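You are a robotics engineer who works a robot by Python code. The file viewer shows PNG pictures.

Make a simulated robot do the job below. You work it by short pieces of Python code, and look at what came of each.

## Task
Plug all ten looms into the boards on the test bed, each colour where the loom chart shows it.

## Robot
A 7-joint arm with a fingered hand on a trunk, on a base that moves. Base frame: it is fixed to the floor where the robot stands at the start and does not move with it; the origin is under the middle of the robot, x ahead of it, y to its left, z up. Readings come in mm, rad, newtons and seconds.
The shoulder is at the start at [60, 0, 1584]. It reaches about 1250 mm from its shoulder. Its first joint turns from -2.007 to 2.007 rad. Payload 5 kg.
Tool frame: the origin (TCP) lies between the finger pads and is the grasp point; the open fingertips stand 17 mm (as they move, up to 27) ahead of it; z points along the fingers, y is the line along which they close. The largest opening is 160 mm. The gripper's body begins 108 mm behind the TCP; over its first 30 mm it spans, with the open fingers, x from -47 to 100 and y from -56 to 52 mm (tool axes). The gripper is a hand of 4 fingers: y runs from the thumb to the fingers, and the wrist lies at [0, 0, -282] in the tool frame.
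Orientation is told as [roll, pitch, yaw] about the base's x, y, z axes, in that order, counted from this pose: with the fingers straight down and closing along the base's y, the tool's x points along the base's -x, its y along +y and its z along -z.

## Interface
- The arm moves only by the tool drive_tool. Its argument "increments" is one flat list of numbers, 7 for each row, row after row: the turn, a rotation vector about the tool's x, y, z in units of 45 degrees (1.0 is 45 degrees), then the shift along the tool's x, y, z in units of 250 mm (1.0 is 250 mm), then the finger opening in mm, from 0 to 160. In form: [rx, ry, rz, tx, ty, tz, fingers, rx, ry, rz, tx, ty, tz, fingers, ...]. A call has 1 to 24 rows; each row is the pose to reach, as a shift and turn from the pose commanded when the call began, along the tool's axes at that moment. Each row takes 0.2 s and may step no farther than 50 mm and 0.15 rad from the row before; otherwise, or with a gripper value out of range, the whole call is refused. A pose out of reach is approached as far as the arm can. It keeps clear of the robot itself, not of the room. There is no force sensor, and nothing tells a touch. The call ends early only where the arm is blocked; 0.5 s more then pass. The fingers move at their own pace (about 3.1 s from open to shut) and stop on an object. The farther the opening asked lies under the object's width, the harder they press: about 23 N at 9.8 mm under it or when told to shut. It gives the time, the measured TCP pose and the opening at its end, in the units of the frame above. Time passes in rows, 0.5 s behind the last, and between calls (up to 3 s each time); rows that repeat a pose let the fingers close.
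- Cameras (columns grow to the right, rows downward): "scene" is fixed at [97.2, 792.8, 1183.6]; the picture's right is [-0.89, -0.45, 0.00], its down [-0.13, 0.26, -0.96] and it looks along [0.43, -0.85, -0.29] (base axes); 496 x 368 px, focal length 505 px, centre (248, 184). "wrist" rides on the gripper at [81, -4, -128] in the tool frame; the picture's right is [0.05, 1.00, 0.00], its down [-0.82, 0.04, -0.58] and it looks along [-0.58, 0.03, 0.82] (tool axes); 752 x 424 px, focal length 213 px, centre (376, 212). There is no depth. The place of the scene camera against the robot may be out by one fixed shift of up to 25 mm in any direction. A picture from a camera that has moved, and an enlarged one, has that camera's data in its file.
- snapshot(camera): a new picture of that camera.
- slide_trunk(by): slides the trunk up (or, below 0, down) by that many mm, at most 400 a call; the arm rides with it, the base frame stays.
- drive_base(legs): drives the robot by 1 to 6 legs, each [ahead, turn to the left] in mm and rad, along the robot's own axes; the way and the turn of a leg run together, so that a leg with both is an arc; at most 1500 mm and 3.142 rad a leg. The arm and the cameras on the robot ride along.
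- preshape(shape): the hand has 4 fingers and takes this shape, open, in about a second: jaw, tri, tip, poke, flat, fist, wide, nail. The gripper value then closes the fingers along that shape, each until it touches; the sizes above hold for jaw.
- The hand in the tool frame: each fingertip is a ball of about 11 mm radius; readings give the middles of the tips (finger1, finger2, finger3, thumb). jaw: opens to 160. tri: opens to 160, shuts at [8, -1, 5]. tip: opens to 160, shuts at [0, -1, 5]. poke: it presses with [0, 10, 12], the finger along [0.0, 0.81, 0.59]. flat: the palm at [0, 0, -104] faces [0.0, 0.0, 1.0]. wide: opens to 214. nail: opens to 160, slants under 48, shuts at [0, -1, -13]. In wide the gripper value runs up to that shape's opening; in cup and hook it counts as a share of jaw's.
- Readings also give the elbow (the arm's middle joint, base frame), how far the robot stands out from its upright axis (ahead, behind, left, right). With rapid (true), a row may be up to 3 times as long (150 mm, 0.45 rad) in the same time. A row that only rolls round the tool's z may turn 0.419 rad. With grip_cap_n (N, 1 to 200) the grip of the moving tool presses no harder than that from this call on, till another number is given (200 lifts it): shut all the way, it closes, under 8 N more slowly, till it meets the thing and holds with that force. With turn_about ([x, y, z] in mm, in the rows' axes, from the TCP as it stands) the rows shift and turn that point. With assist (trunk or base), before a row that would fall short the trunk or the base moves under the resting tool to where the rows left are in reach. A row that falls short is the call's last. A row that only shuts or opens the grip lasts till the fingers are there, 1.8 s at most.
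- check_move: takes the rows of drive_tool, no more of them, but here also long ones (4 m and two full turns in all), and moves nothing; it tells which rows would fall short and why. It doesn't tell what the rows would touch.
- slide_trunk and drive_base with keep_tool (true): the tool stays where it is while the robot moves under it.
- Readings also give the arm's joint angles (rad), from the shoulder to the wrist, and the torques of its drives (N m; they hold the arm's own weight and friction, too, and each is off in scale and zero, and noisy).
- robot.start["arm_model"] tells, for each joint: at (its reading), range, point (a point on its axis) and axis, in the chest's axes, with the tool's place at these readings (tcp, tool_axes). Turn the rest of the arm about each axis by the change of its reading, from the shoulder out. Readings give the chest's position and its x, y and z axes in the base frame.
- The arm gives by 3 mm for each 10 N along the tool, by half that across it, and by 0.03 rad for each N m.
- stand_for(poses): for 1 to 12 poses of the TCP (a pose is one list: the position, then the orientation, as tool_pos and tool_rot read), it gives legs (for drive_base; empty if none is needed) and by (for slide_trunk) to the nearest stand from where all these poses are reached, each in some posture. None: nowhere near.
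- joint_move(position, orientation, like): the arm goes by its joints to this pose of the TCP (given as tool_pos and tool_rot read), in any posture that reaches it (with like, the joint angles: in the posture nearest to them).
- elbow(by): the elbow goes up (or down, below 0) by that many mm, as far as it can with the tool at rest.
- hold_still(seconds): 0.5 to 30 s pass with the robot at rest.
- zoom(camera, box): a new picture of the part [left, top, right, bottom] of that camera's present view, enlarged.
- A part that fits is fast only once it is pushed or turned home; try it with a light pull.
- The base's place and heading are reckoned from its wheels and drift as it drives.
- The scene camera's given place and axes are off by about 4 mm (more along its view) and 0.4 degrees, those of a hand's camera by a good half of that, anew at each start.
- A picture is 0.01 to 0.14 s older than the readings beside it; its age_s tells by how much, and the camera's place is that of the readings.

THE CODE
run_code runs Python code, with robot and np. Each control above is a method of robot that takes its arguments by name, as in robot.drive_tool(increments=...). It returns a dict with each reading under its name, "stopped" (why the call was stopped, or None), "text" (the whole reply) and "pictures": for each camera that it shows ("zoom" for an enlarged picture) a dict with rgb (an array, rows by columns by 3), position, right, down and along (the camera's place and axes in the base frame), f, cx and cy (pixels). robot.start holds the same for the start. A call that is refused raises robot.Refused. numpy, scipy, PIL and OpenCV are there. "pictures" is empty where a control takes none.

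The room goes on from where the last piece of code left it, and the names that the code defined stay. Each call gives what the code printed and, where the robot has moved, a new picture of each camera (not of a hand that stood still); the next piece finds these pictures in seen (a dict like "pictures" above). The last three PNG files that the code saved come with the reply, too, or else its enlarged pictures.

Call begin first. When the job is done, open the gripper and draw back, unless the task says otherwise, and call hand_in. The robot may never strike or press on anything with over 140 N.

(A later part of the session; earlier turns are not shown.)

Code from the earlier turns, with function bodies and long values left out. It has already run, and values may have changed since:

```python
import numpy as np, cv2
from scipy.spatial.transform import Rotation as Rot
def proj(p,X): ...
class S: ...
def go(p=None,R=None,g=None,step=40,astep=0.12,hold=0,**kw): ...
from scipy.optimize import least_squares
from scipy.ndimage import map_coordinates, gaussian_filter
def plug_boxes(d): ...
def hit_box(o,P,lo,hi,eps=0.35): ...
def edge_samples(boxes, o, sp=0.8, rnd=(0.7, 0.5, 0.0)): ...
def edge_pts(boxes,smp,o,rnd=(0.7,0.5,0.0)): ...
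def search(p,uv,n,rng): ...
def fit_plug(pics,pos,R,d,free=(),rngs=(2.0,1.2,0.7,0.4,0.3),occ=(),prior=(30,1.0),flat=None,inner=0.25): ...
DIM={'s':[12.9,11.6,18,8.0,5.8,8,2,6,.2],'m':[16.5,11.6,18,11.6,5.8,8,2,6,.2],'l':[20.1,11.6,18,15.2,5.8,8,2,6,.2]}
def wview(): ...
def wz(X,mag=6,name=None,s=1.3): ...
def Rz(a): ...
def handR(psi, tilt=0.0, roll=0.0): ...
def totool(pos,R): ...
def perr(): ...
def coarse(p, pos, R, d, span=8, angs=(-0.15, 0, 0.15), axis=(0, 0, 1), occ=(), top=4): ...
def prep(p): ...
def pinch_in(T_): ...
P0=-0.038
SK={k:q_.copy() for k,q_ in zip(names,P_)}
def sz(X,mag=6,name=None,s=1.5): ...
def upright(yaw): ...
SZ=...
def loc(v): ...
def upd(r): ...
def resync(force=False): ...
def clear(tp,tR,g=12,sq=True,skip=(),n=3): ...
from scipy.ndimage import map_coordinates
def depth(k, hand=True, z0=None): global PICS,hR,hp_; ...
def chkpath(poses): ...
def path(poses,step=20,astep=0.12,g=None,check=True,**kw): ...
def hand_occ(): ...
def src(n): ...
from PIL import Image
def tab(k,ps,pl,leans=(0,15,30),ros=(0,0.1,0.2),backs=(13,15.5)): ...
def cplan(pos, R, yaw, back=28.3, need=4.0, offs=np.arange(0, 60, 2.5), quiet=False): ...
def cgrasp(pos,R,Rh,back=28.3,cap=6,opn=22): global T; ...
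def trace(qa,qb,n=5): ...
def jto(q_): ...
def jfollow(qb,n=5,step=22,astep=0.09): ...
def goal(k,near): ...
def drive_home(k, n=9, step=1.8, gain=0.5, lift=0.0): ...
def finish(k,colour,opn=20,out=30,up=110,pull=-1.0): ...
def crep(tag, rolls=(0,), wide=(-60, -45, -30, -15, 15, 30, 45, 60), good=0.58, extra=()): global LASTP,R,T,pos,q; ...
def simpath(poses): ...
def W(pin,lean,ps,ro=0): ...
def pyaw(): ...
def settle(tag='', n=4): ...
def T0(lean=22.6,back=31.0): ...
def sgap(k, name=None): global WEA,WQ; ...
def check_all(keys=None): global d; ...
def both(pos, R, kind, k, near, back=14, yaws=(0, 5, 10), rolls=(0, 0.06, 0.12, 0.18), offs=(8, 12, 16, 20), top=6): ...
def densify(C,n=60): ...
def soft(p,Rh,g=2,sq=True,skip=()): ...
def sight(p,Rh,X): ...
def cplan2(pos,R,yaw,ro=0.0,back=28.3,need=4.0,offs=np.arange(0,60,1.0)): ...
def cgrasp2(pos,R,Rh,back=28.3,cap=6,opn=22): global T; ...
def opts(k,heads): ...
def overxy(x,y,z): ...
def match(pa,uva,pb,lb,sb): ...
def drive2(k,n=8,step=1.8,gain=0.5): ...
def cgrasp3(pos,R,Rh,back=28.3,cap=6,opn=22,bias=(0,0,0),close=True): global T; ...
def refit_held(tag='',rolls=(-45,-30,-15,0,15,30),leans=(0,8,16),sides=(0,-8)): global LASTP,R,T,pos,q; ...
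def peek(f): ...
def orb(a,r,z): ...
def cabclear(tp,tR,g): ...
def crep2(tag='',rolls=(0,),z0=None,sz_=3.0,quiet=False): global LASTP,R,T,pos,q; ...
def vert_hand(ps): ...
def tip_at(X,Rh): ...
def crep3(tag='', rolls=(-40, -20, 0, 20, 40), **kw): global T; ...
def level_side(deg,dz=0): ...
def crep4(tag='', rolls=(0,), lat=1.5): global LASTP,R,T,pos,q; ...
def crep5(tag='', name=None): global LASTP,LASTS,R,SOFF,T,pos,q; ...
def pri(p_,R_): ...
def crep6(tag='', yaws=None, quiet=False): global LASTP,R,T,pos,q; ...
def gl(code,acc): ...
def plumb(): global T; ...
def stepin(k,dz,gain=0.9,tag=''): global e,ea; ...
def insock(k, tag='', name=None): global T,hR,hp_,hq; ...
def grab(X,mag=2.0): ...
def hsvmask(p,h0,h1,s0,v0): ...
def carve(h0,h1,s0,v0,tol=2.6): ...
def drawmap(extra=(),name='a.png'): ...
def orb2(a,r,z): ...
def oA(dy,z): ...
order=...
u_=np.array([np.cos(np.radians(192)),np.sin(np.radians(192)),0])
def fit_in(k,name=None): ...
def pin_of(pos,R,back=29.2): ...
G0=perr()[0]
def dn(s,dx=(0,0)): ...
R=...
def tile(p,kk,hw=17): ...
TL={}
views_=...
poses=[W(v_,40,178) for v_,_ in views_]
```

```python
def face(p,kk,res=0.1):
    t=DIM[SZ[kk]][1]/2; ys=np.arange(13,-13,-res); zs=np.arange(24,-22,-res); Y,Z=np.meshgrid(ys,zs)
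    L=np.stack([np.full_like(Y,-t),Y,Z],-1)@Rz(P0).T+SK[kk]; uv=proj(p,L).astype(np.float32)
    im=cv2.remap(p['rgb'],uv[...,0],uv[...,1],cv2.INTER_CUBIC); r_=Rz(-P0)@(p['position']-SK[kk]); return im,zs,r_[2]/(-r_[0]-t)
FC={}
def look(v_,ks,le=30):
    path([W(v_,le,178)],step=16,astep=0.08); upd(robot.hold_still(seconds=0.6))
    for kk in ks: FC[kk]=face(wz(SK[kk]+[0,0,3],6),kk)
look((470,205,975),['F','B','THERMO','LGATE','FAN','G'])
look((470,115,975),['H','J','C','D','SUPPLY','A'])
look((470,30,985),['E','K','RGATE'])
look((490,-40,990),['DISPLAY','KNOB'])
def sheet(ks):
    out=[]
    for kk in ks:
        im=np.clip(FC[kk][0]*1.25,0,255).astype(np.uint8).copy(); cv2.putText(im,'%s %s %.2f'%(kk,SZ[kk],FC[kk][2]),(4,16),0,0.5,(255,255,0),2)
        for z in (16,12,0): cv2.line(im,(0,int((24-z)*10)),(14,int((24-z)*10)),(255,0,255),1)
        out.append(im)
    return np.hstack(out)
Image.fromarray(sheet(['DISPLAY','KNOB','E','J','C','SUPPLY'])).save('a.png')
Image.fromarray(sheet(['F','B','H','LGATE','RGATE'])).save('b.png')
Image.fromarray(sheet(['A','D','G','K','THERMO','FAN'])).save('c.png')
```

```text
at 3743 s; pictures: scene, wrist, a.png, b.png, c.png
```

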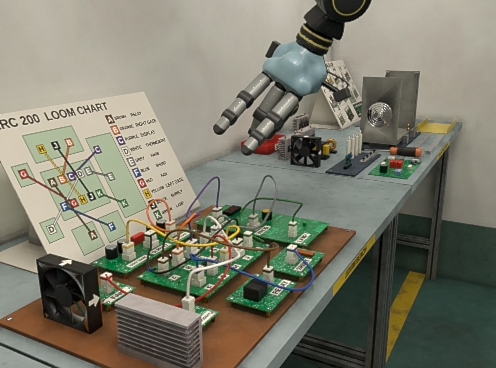

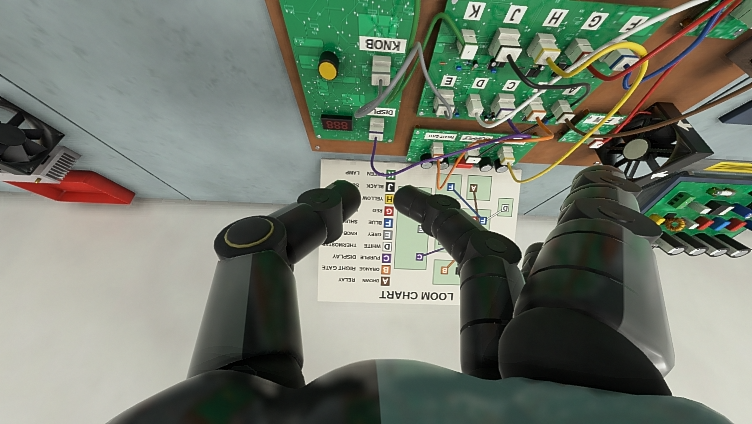

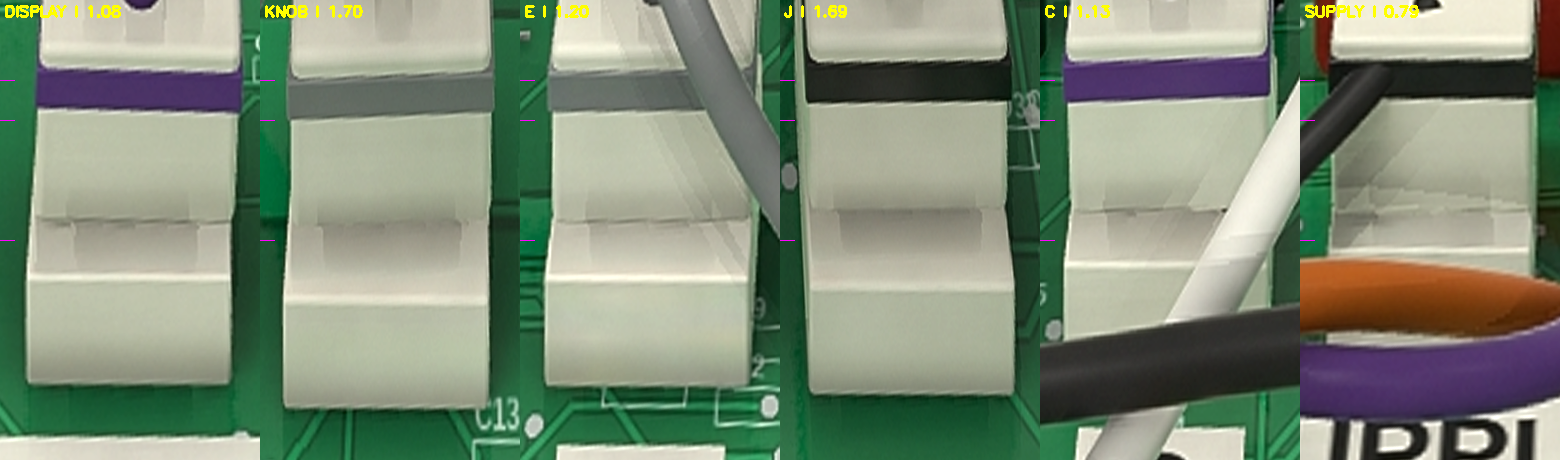

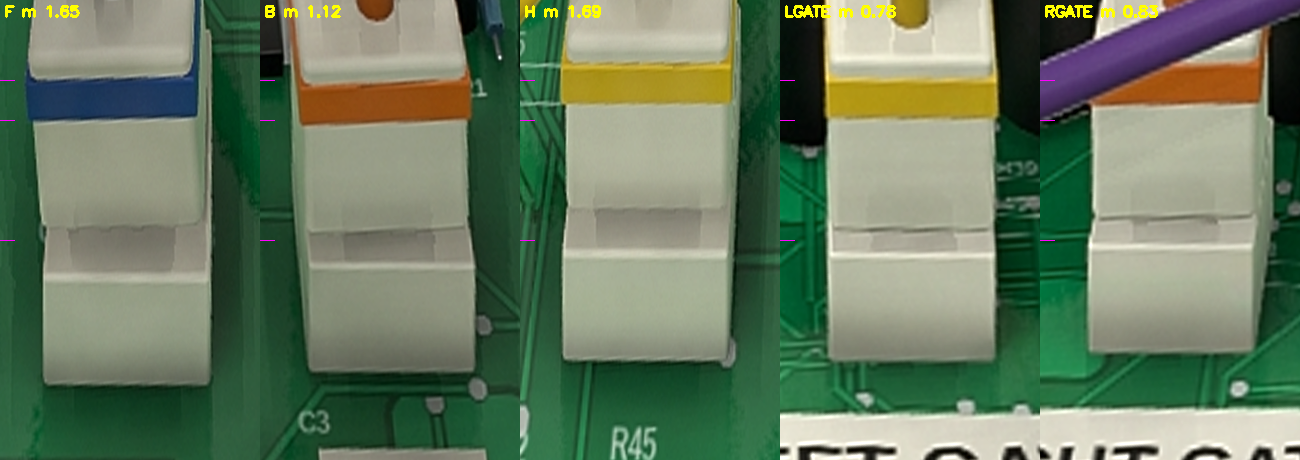

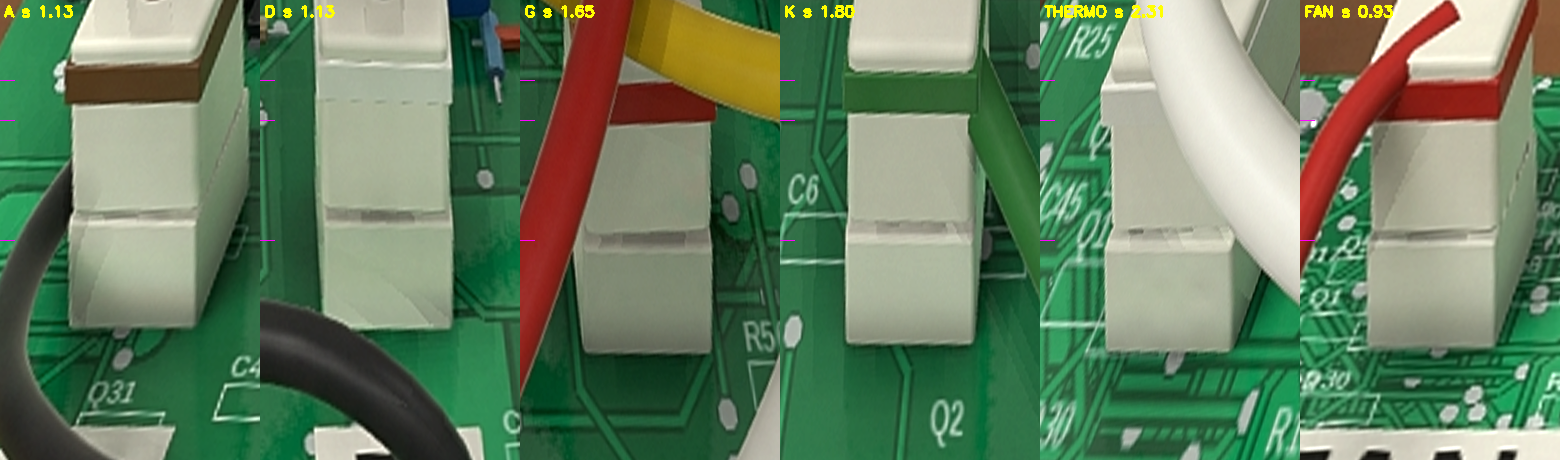

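```python
print(src('fit_plug')); print(src('plug_boxes')); print(src('edge_samples')); print(src('edge_pts')); print(src('search')); print(src('prep')); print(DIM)
```

```text
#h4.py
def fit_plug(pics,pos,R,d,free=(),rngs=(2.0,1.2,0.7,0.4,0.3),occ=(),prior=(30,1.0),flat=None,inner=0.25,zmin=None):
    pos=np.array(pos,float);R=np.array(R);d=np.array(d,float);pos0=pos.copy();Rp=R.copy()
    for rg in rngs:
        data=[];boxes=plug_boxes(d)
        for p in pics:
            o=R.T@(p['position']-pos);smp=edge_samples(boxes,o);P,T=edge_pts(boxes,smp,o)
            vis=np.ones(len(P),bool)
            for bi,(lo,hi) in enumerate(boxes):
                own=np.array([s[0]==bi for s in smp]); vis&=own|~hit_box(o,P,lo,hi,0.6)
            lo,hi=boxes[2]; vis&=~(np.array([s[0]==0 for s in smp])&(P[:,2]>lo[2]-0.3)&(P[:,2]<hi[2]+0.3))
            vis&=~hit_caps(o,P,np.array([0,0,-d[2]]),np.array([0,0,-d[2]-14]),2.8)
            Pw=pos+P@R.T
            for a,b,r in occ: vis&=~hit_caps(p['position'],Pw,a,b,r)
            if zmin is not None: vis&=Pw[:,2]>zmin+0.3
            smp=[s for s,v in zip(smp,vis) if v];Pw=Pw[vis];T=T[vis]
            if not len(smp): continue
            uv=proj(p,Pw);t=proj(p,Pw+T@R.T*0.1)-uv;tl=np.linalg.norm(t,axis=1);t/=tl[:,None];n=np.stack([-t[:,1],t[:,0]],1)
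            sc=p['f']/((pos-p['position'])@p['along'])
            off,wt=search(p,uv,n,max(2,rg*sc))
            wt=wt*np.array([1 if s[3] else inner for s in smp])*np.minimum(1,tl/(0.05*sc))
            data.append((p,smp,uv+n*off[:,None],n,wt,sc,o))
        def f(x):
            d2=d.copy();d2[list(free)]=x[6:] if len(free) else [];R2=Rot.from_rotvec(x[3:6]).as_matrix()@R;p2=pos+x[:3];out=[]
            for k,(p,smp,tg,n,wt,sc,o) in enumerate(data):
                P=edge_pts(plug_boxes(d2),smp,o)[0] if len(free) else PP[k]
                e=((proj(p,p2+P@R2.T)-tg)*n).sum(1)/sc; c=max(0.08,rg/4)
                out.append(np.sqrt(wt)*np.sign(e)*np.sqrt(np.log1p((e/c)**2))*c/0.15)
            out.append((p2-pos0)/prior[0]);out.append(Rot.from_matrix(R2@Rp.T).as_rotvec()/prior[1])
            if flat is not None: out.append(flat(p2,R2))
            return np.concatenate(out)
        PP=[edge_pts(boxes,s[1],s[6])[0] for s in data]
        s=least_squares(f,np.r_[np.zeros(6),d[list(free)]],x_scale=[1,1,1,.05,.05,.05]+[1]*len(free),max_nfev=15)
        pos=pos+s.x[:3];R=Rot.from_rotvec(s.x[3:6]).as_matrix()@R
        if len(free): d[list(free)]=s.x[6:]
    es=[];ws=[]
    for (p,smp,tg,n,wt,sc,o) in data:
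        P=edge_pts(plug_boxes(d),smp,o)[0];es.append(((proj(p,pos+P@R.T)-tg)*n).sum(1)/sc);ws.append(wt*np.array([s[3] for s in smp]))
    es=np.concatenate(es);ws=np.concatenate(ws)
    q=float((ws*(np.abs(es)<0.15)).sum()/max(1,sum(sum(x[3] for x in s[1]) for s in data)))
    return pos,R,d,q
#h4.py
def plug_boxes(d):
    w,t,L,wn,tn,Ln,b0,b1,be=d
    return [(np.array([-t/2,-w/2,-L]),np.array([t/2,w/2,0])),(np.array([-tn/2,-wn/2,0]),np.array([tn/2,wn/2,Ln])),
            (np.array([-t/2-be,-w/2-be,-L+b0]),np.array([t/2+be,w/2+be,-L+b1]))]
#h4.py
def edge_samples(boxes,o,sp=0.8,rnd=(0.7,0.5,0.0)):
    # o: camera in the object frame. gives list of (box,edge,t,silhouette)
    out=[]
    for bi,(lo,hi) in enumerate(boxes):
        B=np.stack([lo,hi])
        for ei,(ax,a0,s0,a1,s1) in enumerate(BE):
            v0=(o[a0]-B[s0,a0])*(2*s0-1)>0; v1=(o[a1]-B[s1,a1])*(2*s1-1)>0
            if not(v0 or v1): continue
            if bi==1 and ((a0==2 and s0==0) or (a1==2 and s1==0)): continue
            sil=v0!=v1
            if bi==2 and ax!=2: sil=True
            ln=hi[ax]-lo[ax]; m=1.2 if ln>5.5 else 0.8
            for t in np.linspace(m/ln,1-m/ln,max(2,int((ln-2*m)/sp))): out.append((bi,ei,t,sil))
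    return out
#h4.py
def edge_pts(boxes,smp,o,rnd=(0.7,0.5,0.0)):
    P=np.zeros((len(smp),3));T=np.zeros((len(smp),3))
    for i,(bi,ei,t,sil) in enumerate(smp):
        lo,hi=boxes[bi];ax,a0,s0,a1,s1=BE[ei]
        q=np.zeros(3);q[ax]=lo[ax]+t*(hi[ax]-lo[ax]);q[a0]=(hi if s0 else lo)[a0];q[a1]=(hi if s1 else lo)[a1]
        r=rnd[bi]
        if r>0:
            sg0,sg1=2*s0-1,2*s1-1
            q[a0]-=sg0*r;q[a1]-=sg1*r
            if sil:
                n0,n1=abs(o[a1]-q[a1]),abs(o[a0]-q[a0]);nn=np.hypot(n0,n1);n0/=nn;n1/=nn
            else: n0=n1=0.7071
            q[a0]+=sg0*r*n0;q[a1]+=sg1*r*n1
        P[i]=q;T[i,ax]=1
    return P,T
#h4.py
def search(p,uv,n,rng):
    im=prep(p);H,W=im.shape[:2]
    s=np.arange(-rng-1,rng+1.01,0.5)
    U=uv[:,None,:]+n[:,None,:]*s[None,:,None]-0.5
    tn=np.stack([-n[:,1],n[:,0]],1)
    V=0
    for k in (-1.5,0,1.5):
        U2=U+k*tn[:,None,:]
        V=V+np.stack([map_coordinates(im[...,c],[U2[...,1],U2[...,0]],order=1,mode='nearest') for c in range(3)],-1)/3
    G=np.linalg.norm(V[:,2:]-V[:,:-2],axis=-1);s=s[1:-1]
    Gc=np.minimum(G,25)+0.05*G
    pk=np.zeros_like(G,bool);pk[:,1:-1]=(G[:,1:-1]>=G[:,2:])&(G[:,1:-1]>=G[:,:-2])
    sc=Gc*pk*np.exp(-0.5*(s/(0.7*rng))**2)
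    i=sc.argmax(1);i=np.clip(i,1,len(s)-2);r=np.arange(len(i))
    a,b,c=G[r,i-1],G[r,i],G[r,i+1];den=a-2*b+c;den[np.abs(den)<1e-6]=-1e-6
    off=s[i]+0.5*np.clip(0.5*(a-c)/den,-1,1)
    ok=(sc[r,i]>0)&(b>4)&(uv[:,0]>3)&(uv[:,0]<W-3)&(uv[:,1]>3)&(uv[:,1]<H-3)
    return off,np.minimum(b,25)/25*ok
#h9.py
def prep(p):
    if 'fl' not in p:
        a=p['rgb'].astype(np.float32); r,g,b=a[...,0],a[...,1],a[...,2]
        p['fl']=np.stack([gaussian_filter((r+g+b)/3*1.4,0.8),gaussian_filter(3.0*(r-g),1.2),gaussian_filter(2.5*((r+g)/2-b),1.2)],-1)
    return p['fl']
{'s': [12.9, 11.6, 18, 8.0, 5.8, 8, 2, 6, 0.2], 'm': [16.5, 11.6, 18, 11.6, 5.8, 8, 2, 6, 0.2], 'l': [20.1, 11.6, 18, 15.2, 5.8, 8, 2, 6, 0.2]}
at 3743 s; pictures: none, as the robot has not moved
```

```python
PV={kk:[] for kk in order}
def collect():
    wv=wview()
    for kk in order:
        u,v=proj(wv,SK[kk]+[0,0,3]); dist=np.linalg.norm(SK[kk]-wv['position']); el=np.degrees(np.arcsin((wv['position'][2]-SK[kk][2])/dist))
        if 60<u<692 and 22<v<165 and dist<330 and el<62: PV[kk].append(wz(SK[kk]+[0,0,3],6))
collect()
for v_,le,ps_ in (((480,60,985),32,178),((480,190,975),32,178),((470,200,975),32,135),((420,170,970),30,178),((430,20,985),30,200),((560,150,985),28,165)):
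    p_=W(v_,le,ps_); assert clear(*p_,g=22,sq=False,n=1)[0][0]>40
    path([p_],step=18,astep=0.08); upd(robot.hold_still(seconds=0.6)); collect()
for kk in order: PV[kk].append(sz(SK[kk]+[0,0,3],6))
print({kk:len(v) for kk,v in PV.items()})
Image.fromarray(PV['F'][0]['rgb']).save('a.png')
```

```text
{'A': 3, 'B': 3, 'C': 3, 'D': 4, 'E': 4, 'F': 5, 'G': 5, 'H': 6, 'J': 7, 'K': 6, 'RELAY': 2, 'RGATE': 1, 'DISPLAY': 1, 'THERMO': 2, 'KNOB': 4, 'SHUNT': 2, 'FAN': 3, 'LGATE': 2, 'SUPPLY': 1, 'LAMP': 1}
at 3760 s; pictures: scene, wrist, a.png
```

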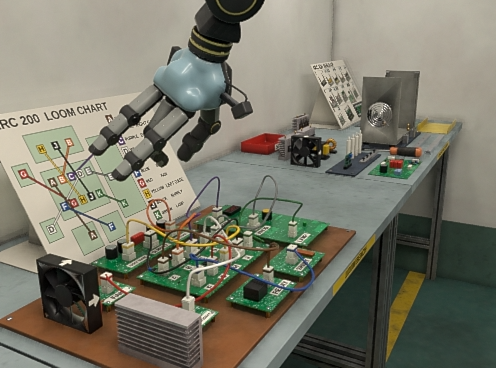

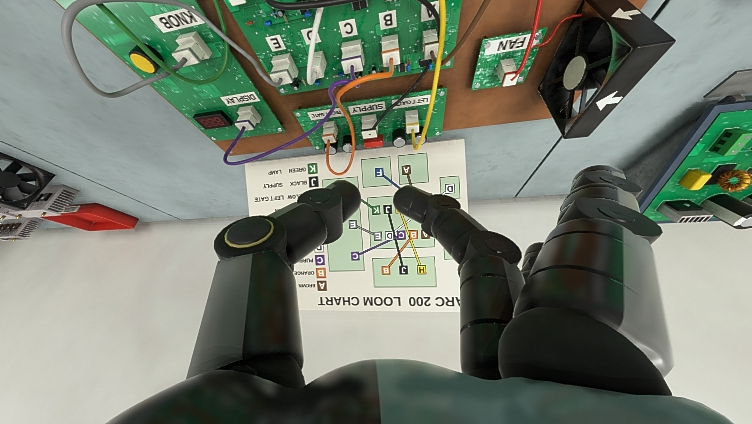

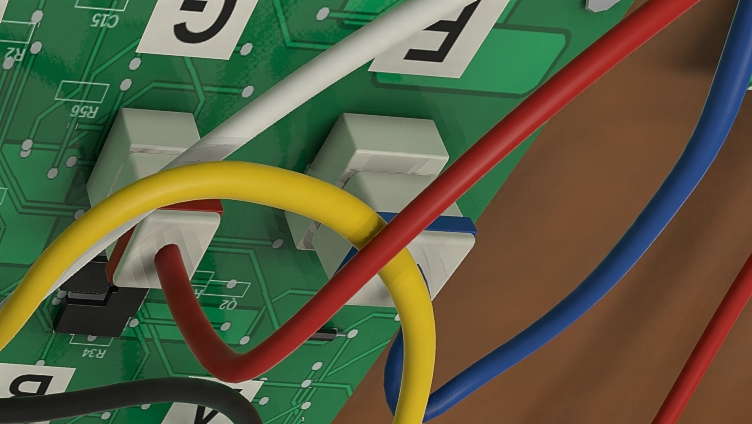

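```python
def collect2(ks):
    wv=wview()
    for kk in ks:
        u,v=proj(wv,SK[kk]+[0,0,3])
        if 60<u<692 and 22<v<170: PV[kk].append(wz(SK[kk]+[0,0,3],6))
collect2(['RGATE','DISPLAY','SUPPLY'])
for v_,le,ps_ in (((590,40,990),28,178),((560,-40,1000),28,205)):
    p_=W(v_,le,ps_); assert clear(*p_,g=22,sq=False,n=1)[0][0]>40
    path([p_],step=18,astep=0.08); upd(robot.hold_still(seconds=0.6)); collect2(['RGATE','DISPLAY','SUPPLY','LGATE','B','C'])
path([W((470,20,1050),12,178)],step=18,astep=0.08)
def joint_fit(kk,pics,rngs=(1.2,0.8,0.5,0.35,0.3),Hs=11.0):
    dd=np.array(DIM[SZ[kk]],float); w=dd[0]; sb=[(np.array([-w/2,-w/2,0.]),np.array([w/2,w/2,Hs]))]; pb=plug_boxes(dd); Rw=upright(P0); n=len(pics)
    def model(x):
        R1=Rot.from_rotvec(x[1:4]).as_matrix()@Rw; piv=SK[kk]+[x[4],x[5],x[0]-4]; return piv-4*R1[:,2],R1
    x=np.zeros(6+2*n)
    def shift(p,i,x): 
        v=SK[kk]-p['position']; v/=np.linalg.norm(v); a=np.cross(v,[0,0,1]); a/=np.linalg.norm(a); return x[6+2*i]*a+x[7+2*i]*np.cross(a,v)
    def pts(p,x,i):
        P1,R1=model(x); o=R1.T@(p['position']-P1); smp=[s for s in edge_samples(pb,o) if s[0]!=1 and s[3]]; P,Tt=edge_pts(pb,smp,o); vis=np.ones(len(P),bool)
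        for bi,(lo,hi) in enumerate(pb):
            if bi!=1: vis&=np.array([s[0]==bi for s in smp])|~hit_box(o,P,lo,hi,0.6)
        lo,hi=pb[2]; vis&=~(np.array([s[0]==0 for s in smp])&(P[:,2]>lo[2]-0.3)&(P[:,2]<hi[2]+0.3)); vis&=P[:,2]<-3
        os_=Rw.T@(p['position']-SK[kk]); s2=[s for s in edge_samples(sb,os_) if s[3]]; Q,T2=edge_pts(sb,s2,os_,rnd=(0.4,)); v2=Q[:,2]>1.5
        return P[vis],Tt[vis],Q[v2],T2[v2]
    # coarse shift of each view
    for i,p in enumerate(pics):
        P,Tt,Q,T2=pts(p,x,i); P1,R1=model(x); X=np.vstack([P1+P@R1.T,SK[kk]+Q@Rw.T]); im=prep(p); Gm=np.minimum(np.sqrt(sum(cv2.Sobel(im[...,c],cv2.CV_32F,a,1-a)**2 for c in range(3) for a in (0,1))),120); Gm=gaussian_filter(Gm,1.0); best=None
        for a in np.arange(-5,5.01,0.25):
            for b in np.arange(-5,5.01,0.25):
                x[6+2*i],x[7+2*i]=a,b; uv=proj(p,X+shift(p,i,x)); s=map_coordinates(Gm,[uv[:,1]-.5,uv[:,0]-.5],order=1).mean()
                if best is None or s>best[0]: best=(s,a,b)
        x[6+2*i],x[7+2*i]=best[1:]
    for rg in rngs:
        data=[]
        for i,p in enumerate(pics):
            P,Tt,Q,T2=pts(p,x,i); P1,R1=model(x); X=np.vstack([P1+P@R1.T,SK[kk]+Q@Rw.T])+shift(p,i,x); TT=np.vstack([Tt@R1.T,T2@Rw.T])
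            uv=proj(p,X); t=proj(p,X+TT*0.1)-uv; t/=np.linalg.norm(t,axis=1)[:,None]; nn=np.stack([-t[:,1],t[:,0]],1); sc=p['f']/((SK[kk]-p['position'])@p['along'])
            off,wt=search(p,uv,nn,max(2,rg*sc)); data.append((p,P,Q,uv+nn*off[:,None],nn,wt,sc))
        def errs(x):
            P1,R1=model(x); return [((proj(p,np.vstack([P1+P@R1.T,SK[kk]+Q@Rw.T])+shift(p,i,x))-tg)*nn).sum(1)/sc for i,(p,P,Q,tg,nn,wt,sc) in enumerate(data)]
        def f(x):
            c=max(0.08,rg/4); return np.concatenate([np.sqrt(dt[5])*np.sign(e)*np.sqrt(np.log1p((e/c)**2))*c/0.15 for e,dt in zip(errs(x),data)]+[x[4:6]/0.04,x[1:4]/0.1])
        x=least_squares(f,x,x_scale=[1,.05,.05,.05,1,1]+[1]*(2*n),max_nfev=20).x
    qs=[round(float((dt[5]*(np.abs(e)<0.15)).mean()),2) for e,dt in zip(errs(x),data)]
    return x[0],np.degrees(x[1:4]).round(1),qs
for kk in order:
    z,a,qs=joint_fit(kk,PV[kk]); good=[p for p,q_ in zip(PV[kk],qs) if q_>0.4]
    if 0<len(good)<len(qs): z,a,qs=joint_fit(kk,good)
    print(kk,SZ[kk],'proud %.2f'%z,'tilt',a,qs)
Image.fromarray(PV['RGATE'][-1]['rgb']).save('a.png')
```

```text
A s proud -0.13 tilt [ 0.7 -1.4  1.8] [0.6, 0.77]
B m proud 0.21 tilt [-1.6 -1.4  0.8] [0.81, 0.88, 0.81, 0.54]
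C l proud 0.27 tilt [-1.4 -1.   0.6] [0.69, 0.85, 0.59, 0.74]
D s proud -0.05 tilt [-1.  -0.9 -2.9] [0.72, 0.49, 0.44, 0.44]
E l proud -0.15 tilt [-0.2 -0.4  0.3] [0.77, 0.79, 0.82, 0.5]
F m proud 0.40 tilt [-4.9 -0.5 -2. ] [0.65, 0.92, 0.57, 0.84, 0.55]
G s proud -0.06 tilt [-0.1 -0.6  1.3] [0.62, 0.56, 0.85, 0.72, 0.71]
H m proud -0.02 tilt [-0.5 -1.3 -0. ] [0.87, 0.91, 0.45, 0.54, 0.83, 0.49]
J l proud -0.06 tilt [ 0.1 -0.9  0.6] [0.83, 0.9, 0.92, 0.77, 0.94, 0.92, 0.76]
K s proud -0.11 tilt [ 0.2 -0.4 -0.2] [0.86, 0.78, 0.92, 0.95, 0.84, 0.87]
RELAY s proud -0.05 tilt [-0.2 -0.6 -1.5] [0.8, 0.71]
RGATE m proud 0.24 tilt [-0.6  0.1  0.8] [0.63, 0.89, 0.63, 0.72]
DISPLAY l proud 0.41 tilt [ 2.2 -0.6  0.7] [0.81, 0.93, 0.79, 0.89]
THERMO s proud -0.11 tilt [ 0.  -0.4  0.9] [0.58, 0.44]
KNOB l proud -0.05 tilt [ 0.2 -0.9  1.5] [0.86, 0.75, 0.94, 0.84]
SHUNT m proud -0.23 tilt [ 0.1 -0.1 -0.3] [0.66, 0.89]
FAN s proud -0.01 tilt [-0.1 -1.   1.1] [0.7, 0.88, 0.83]
LGATE m proud 0.07 tilt [-0.3 -0.8 -0.1] [0.73, 0.86, 0.74, 0.84]
SUPPLY l proud 0.08 tilt [-0.4 -0.8  0. ] [0.78, 0.83, 0.81, 0.73]
LAMP s proud -0.07 tilt [-0.4 -0.5 -1.4] [0.87]
at 3767 s; pictures: scene, wrist, a.png
```

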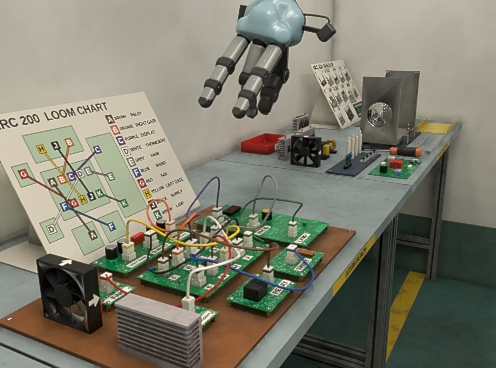

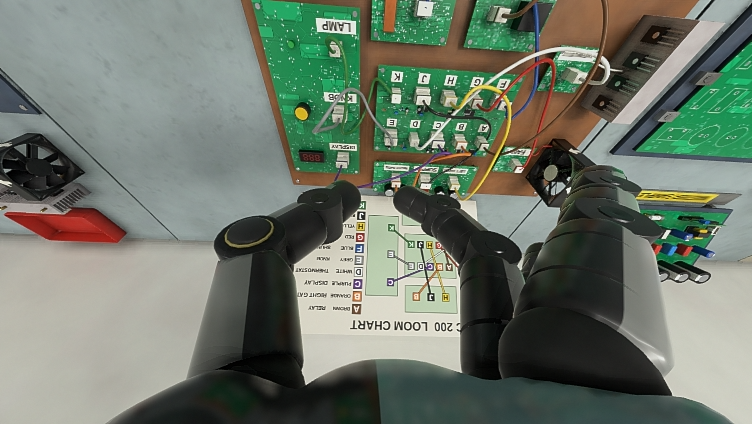

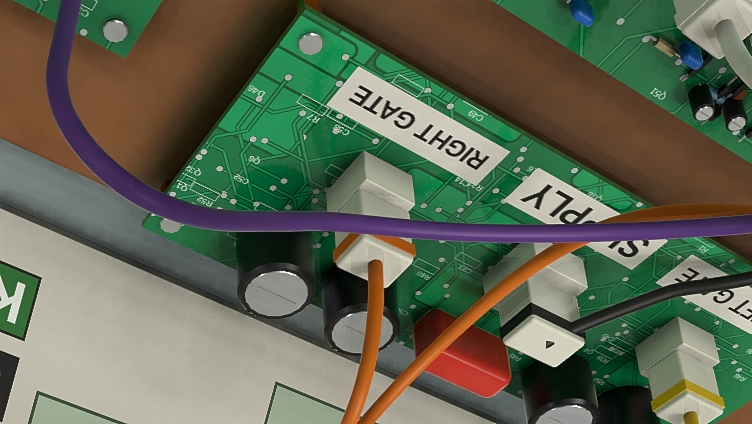

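```python
VW=[]
def grabF(X,mag=2.0): VW.append(wz(np.array(X,float),mag))
Xc=[490,200,850]
for pin_,le,ps_ in (([540,130,1010],10,178),([540,260,1000],10,178),([590,200,1000],10,178),([560,200,990],25,160)):
    path([W(pin_,le,ps_)],step=20); upd(robot.hold_still(seconds=0.5)); grabF(Xc)
VS=sz(np.array(Xc,float),2.6,'b.png',s=1.6)
ims_=[cv2.resize(p['rgb'],(677,382)) for p in VW]
Image.fromarray(np.vstack([np.hstack(ims_[:2]),np.hstack(ims_[2:])])).save('a.png')
```

```text
at 3776 s; pictures: scene, wrist, b.png, a.png
```

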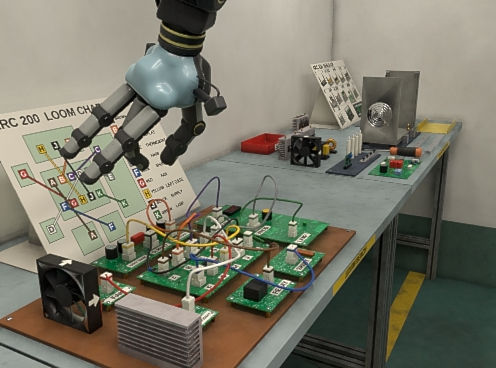

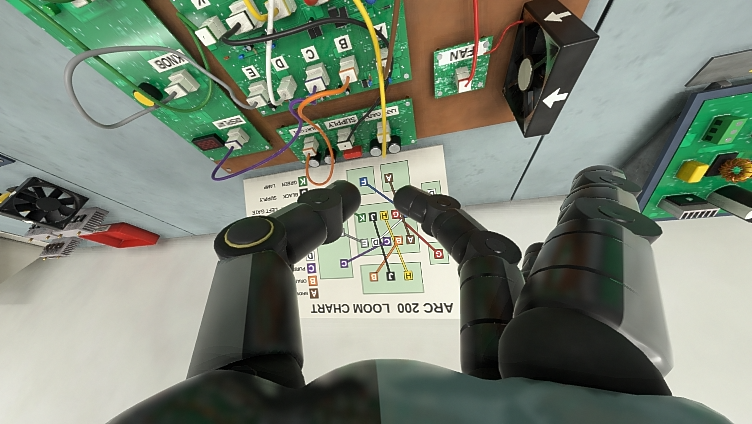

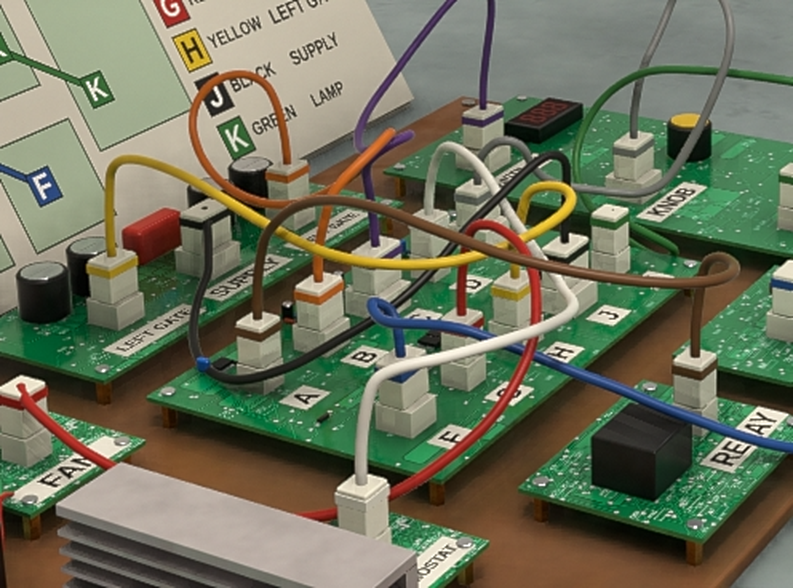

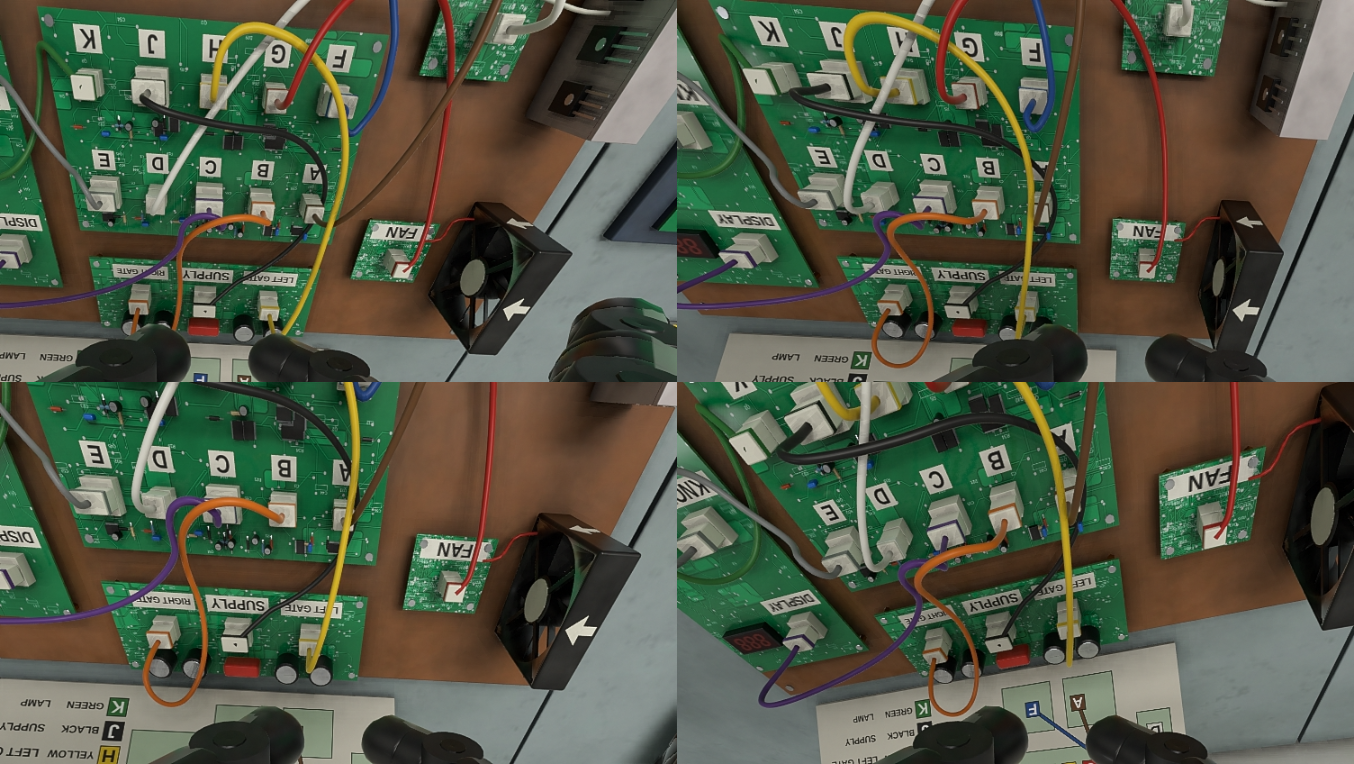

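```python
k='F'; d=np.array(DIM['m'],float)
go(g=14,hold=4,quiet=True); ft=np.array(S.r['fingertips']); print(ft)
def pokeR(ps_,ro=-44,le=0): return handR(np.radians(ps_),-np.radians(le),np.radians(ro))
Rp=pokeR(268); fd=np.array([0,0.72,0.69]); print('finger dir',Rp@fd)
def poke_pose(X,Rp,i=0): return np.array(X,float)-Rp@np.array(S.r['fingertips'][i])
Xc=SK['F']+[0,-10.3,28.5]
tp=poke_pose(Xc,Rp); print(clear(tp,Rp,g=14,sq=False,n=5))
for nm,l in (('other',ft[2]),('f2',ft[1]),('th',ft[3]),('cam',[81,-4,-128]),('wrist',[0,0,-282])): print(nm,tp+Rp@np.array(l,float))
poses=[W([560,220,1040],8,200),W([560,220,1040],0,240,-0.35),(poke_pose(Xc+[0,0,110],Rp),Rp),(tp,Rp)]
simpath(poses); print(chkpath(poses)[:200])
```

```text
[[ 29.7 124.5 -14.5]
 [  0.1  17.5   6.2]
 [-30.6 125.1 -14.5]
 [ -1.  -19.6   4.3]]
finger dir [-0.04  0.   -1.  ]
[(-0.7, 'idle+30', 'Fplug'), (13.8, 'idle+30', 'Gplug'), (17.1, 'idle+30', 'F'), (25.2, 'idle+30', 'G'), (26.2, 'idle+30', 'parts1')]
other [485.47 256.79 839.73]
f2 [576.12 222.9  899.59]
th [601.51 223.11 926.72]
cam [ 495.59  144.76 1011.06]
wrist [ 388.63  229.55 1119.06]
   [ 560.  220. 1040.] [-0.08  0.82  0.32  1.77 -0.49  0.48 -1.22] 
   [ 560.  220. 1040.] [-0.21  0.81  0.29  1.84 -1.07  0.55 -1.29] 
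   [ 588.  223. 1023.] [-0.2   0.87  0.27  2.05 -2.42  0.67 -0.46] 
   [588. 223. 913.] [-0.19  1.09  0.27  1.96 -2.54  0.78 -0.37] 
every row is in reach
fingertips at the last pose, as now bent (base frame): [[477.0, 200.0, 842.0], [570.0, 228.0, 901.0], [478.0, 260.0, 842.0], [596.0, 227.0, 928.0]]
at 3778 s; pictures: scene, wrist
```

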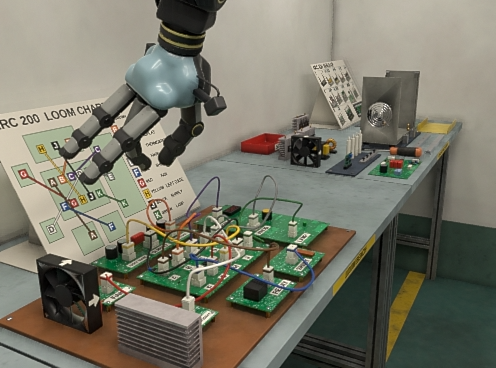

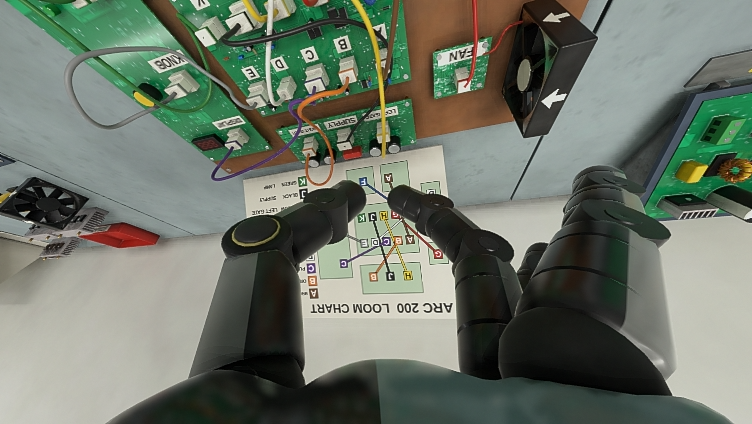

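```python
path(poses[:3],step=16,astep=0.08)
path([(poke_pose(Xc+[0,0,62],Rp),Rp)],step=10); upd(robot.hold_still(seconds=0.6)); resync()
print(S.r['fingertips'])
tipw=S.cp+S.cR@np.array(S.r['fingertips'][0])
p=sz(np.array([484,205,865.]),4,'b.png'); print(tipw)
im=p['rgb'].copy(); u,v=proj(p,tipw); sc=p['f']/((tipw-p['position'])@p['along']); cv2.circle(im,(int(u),int(v)),int(11*sc),(255,0,255),1); Image.fromarray(cv2.resize(im,None,fx=1.5,fy=1.5)).save('b.png')
wz(SK['F']+[0,-5,20],3,'a.png')
```

```text
[[29.7, 124.5, -14.5], [0.1, 17.5, 6.2], [-30.6, 125.1, -14.5], [0.3, -19.1, 3.0]]
[483.8  196.51 902.15]
at 3787 s; pictures: scene, wrist, b.png, a.png
```

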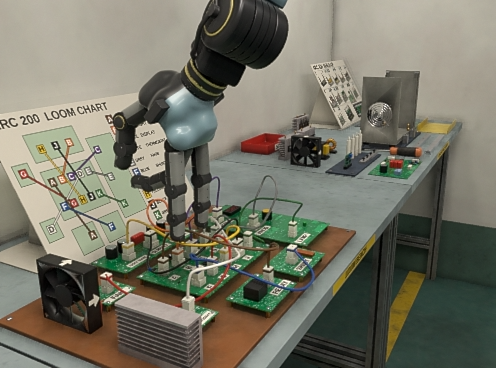

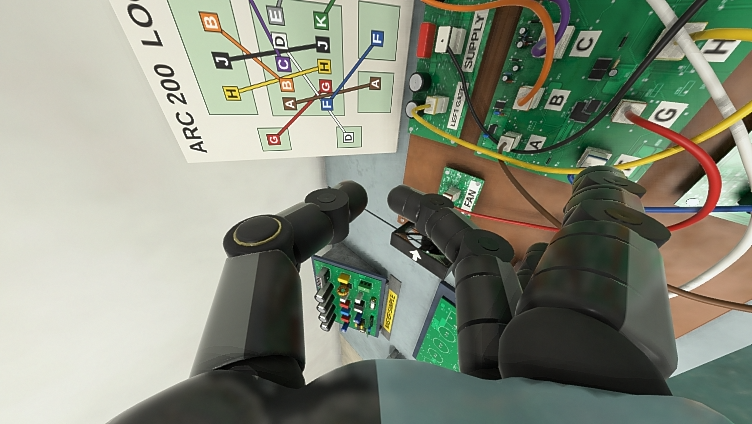

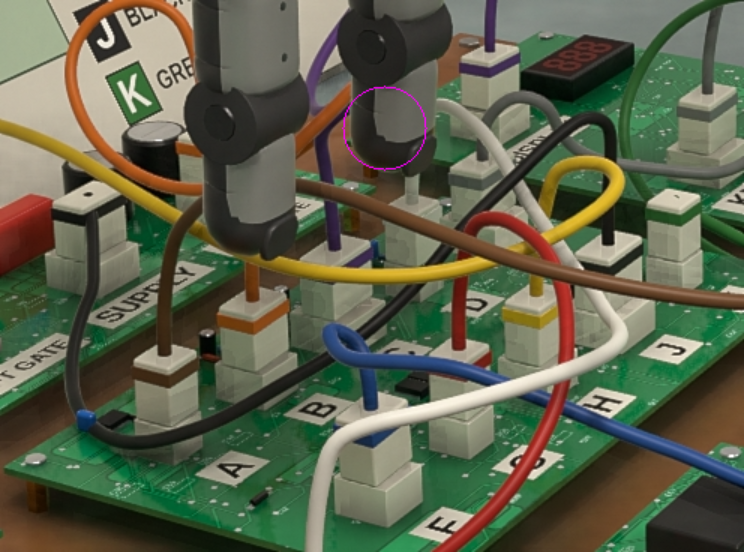

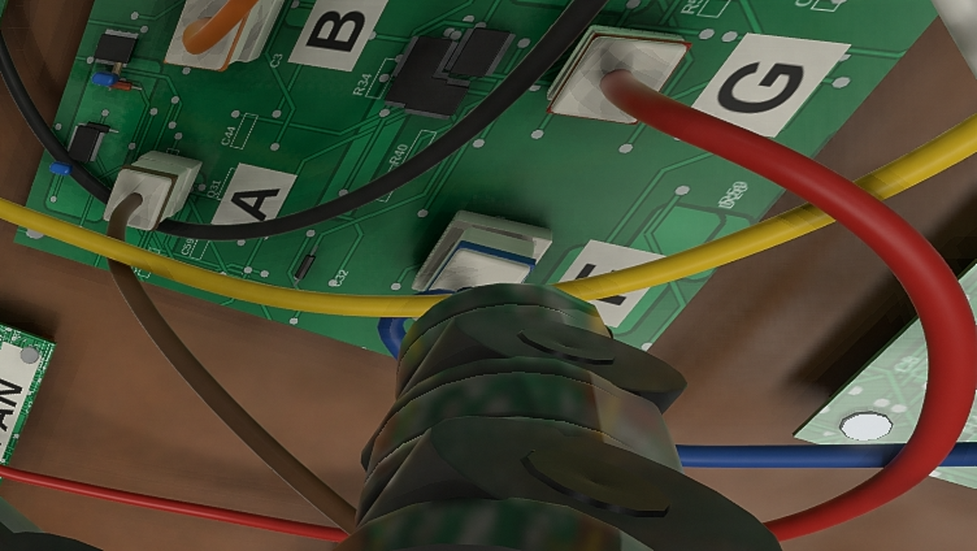

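```python
path([(poke_pose(Xc+[0,16,60],Rp),Rp),(poke_pose(Xc+[0,16,27],Rp),Rp),(poke_pose(Xc+[0,-1,26],Rp),Rp)],step=5,skip=('Fplug',)); upd(robot.hold_still(seconds=0.6))
def topfit(kk):
    dd=np.array(DIM[SZ[kk]],float); pw_=wz(SK[kk]+[0,0,12],6); Rw=upright(P0); occ=hand_occ()
    st=coarse(pw_,SK[kk].copy(),Rw,dd,6,(0,),occ=occ,top=3)
    r=max([fit_plug([pw_],s_[1],s_[2],dd,rngs=(1.5,1,0.6,0.4,0.3),occ=occ,prior=(4,0.03),flat=lambda p_,R_:np.array([(p_[2]-SK[kk][2])/0.5]),zmin=SK[kk][2]+1) for s_ in st],key=lambda r:r[3])
    print(kk,r[0]-SK[kk],'q %.2f'%r[3]); return r
for kk in ('G','H','B','A'): r=topfit(kk)
tipw=S.cp+S.cR@np.array(S.r['fingertips'][0]); print(tipw,perr())
p=sz(np.array([484,205,850.]),4,'b.png')
im=p['rgb'].copy(); u,v=proj(p,tipw); sc=p['f']/((tipw-p['position'])@p['along']); cv2.circle(im,(int(u),int(v)),int(11*sc),(255,0,255),1); Image.fromarray(cv2.resize(im,None,fx=1.5,fy=1.5)).save('b.png')
wz(SK['F']+[0,-5,20],3,'a.png')
```

```text
G [ 0.89 -1.4   0.47] q 0.68
H [ 4.06 -1.15  0.11] q 0.45
B [ 0.55 -2.32  0.1 ] q 0.63
A [-2.61 -7.11  0.04] q 0.26
[483.8  195.51 866.15] (array([-1.15,  1.37,  0.93]), array([0.01, 0.  , 0.  ]))
at 3791 s; pictures: scene, wrist, b.png, a.png
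```

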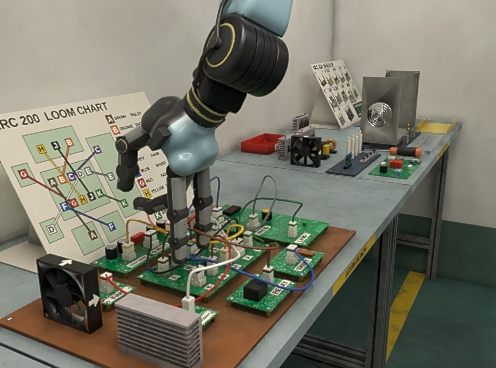

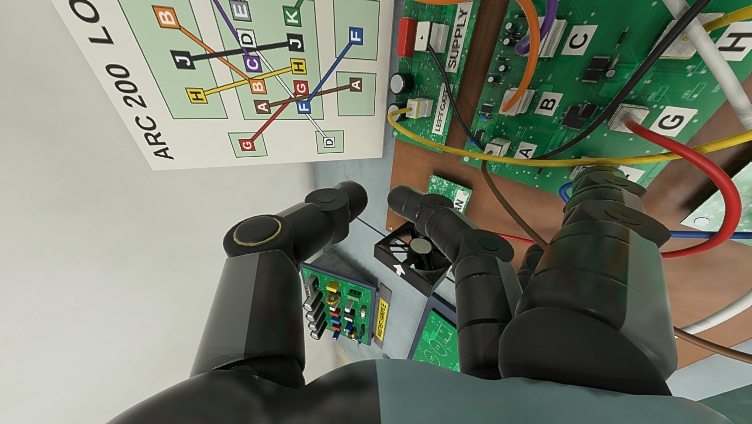

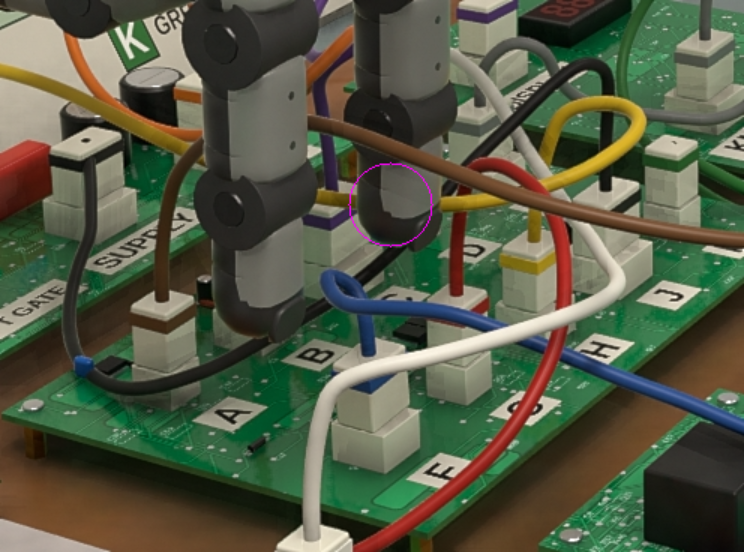

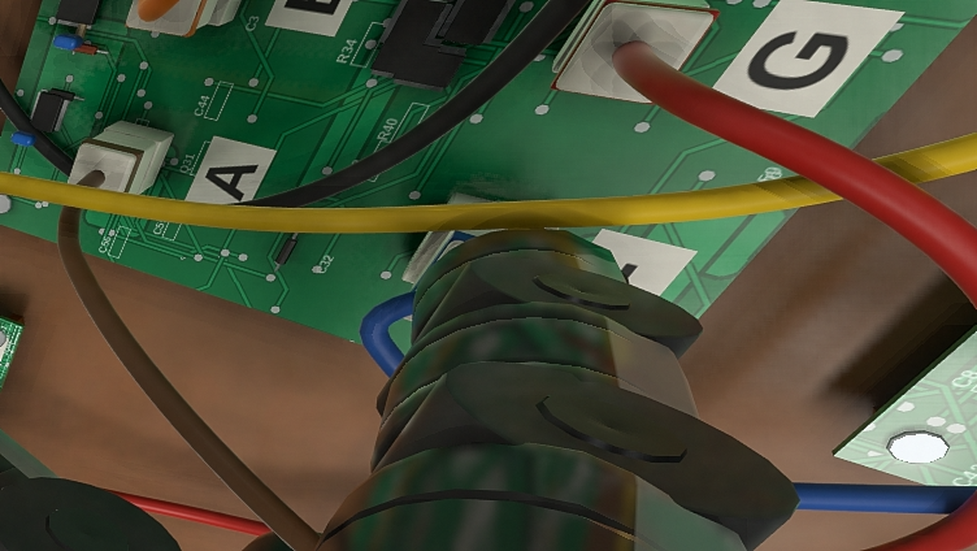

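```python
import inspect
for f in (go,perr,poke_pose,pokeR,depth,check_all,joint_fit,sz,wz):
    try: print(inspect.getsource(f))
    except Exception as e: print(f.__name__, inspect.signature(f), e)
print(S.cp,S.cR,Xc,poke_pose(Xc,Rp))
print({k:v for k,v in S.r.items() if k not in('text','pictures')})
```

```text
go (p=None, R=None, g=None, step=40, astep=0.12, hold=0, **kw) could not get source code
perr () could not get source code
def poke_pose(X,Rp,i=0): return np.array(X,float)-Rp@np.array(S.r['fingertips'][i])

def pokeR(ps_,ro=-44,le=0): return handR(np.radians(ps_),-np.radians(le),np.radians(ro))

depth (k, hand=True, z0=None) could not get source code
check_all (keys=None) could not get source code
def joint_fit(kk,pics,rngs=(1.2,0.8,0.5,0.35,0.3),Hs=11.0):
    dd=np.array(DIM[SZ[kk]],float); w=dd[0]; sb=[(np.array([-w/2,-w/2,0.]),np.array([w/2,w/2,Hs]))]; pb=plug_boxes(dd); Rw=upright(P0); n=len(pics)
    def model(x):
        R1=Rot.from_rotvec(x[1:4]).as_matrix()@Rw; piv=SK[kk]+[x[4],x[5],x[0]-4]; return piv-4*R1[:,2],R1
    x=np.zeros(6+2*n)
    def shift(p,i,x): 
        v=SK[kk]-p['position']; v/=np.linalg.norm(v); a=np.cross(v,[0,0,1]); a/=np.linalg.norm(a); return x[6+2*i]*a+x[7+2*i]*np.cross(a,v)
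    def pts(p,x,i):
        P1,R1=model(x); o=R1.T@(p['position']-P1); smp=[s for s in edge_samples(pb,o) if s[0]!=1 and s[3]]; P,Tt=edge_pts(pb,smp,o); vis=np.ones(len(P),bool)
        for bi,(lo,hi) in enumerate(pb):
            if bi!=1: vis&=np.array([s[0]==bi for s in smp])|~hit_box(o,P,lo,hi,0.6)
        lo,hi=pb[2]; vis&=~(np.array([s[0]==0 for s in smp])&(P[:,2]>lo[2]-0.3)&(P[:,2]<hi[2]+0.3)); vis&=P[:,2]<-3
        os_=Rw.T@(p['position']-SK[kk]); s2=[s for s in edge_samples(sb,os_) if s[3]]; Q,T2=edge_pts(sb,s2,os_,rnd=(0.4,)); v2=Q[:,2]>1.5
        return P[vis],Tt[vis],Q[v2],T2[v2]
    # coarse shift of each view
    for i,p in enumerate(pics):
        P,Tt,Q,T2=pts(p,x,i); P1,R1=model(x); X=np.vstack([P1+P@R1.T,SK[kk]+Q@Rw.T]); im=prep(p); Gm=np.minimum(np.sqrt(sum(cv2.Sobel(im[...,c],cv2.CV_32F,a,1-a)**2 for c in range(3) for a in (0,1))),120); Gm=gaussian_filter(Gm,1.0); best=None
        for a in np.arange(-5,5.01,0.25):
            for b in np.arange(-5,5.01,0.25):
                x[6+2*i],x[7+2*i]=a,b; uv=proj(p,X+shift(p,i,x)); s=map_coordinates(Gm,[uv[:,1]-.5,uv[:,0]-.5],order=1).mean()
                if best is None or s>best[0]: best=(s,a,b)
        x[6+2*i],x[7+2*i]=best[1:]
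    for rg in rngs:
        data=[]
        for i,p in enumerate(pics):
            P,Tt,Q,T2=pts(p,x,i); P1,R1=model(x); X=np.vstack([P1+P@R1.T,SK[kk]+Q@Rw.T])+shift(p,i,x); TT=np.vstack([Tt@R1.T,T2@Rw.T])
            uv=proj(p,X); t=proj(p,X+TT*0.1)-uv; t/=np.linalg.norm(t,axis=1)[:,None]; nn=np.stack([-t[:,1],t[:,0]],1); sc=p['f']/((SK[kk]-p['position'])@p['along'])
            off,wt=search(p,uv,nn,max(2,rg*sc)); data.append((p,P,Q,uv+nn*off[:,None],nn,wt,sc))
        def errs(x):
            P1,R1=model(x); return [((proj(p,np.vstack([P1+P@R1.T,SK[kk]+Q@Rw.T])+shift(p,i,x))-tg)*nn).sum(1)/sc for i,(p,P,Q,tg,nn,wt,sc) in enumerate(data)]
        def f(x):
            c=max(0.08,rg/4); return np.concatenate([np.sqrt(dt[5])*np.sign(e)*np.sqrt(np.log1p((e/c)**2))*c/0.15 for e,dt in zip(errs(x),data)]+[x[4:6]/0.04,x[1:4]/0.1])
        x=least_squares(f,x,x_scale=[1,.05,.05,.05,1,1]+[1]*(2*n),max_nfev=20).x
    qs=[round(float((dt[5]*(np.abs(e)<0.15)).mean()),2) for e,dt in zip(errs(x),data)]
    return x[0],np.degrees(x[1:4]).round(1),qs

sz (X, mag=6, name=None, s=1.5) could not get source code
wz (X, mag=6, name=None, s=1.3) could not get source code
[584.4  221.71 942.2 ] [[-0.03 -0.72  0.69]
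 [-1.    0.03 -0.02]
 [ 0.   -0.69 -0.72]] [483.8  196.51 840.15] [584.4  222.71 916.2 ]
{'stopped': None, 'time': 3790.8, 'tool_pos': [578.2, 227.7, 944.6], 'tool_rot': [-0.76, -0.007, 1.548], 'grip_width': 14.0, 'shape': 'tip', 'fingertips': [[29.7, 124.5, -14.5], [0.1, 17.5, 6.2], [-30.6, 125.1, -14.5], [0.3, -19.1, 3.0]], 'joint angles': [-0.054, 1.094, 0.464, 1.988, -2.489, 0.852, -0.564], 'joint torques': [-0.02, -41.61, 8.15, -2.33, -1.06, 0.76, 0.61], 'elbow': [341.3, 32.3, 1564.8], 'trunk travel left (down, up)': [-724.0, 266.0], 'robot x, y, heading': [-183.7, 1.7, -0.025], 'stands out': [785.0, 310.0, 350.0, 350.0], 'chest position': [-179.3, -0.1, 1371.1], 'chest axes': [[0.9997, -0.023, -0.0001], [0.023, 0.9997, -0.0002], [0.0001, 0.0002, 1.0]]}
at 3791 s; pictures: none, as the robot has not moved
```

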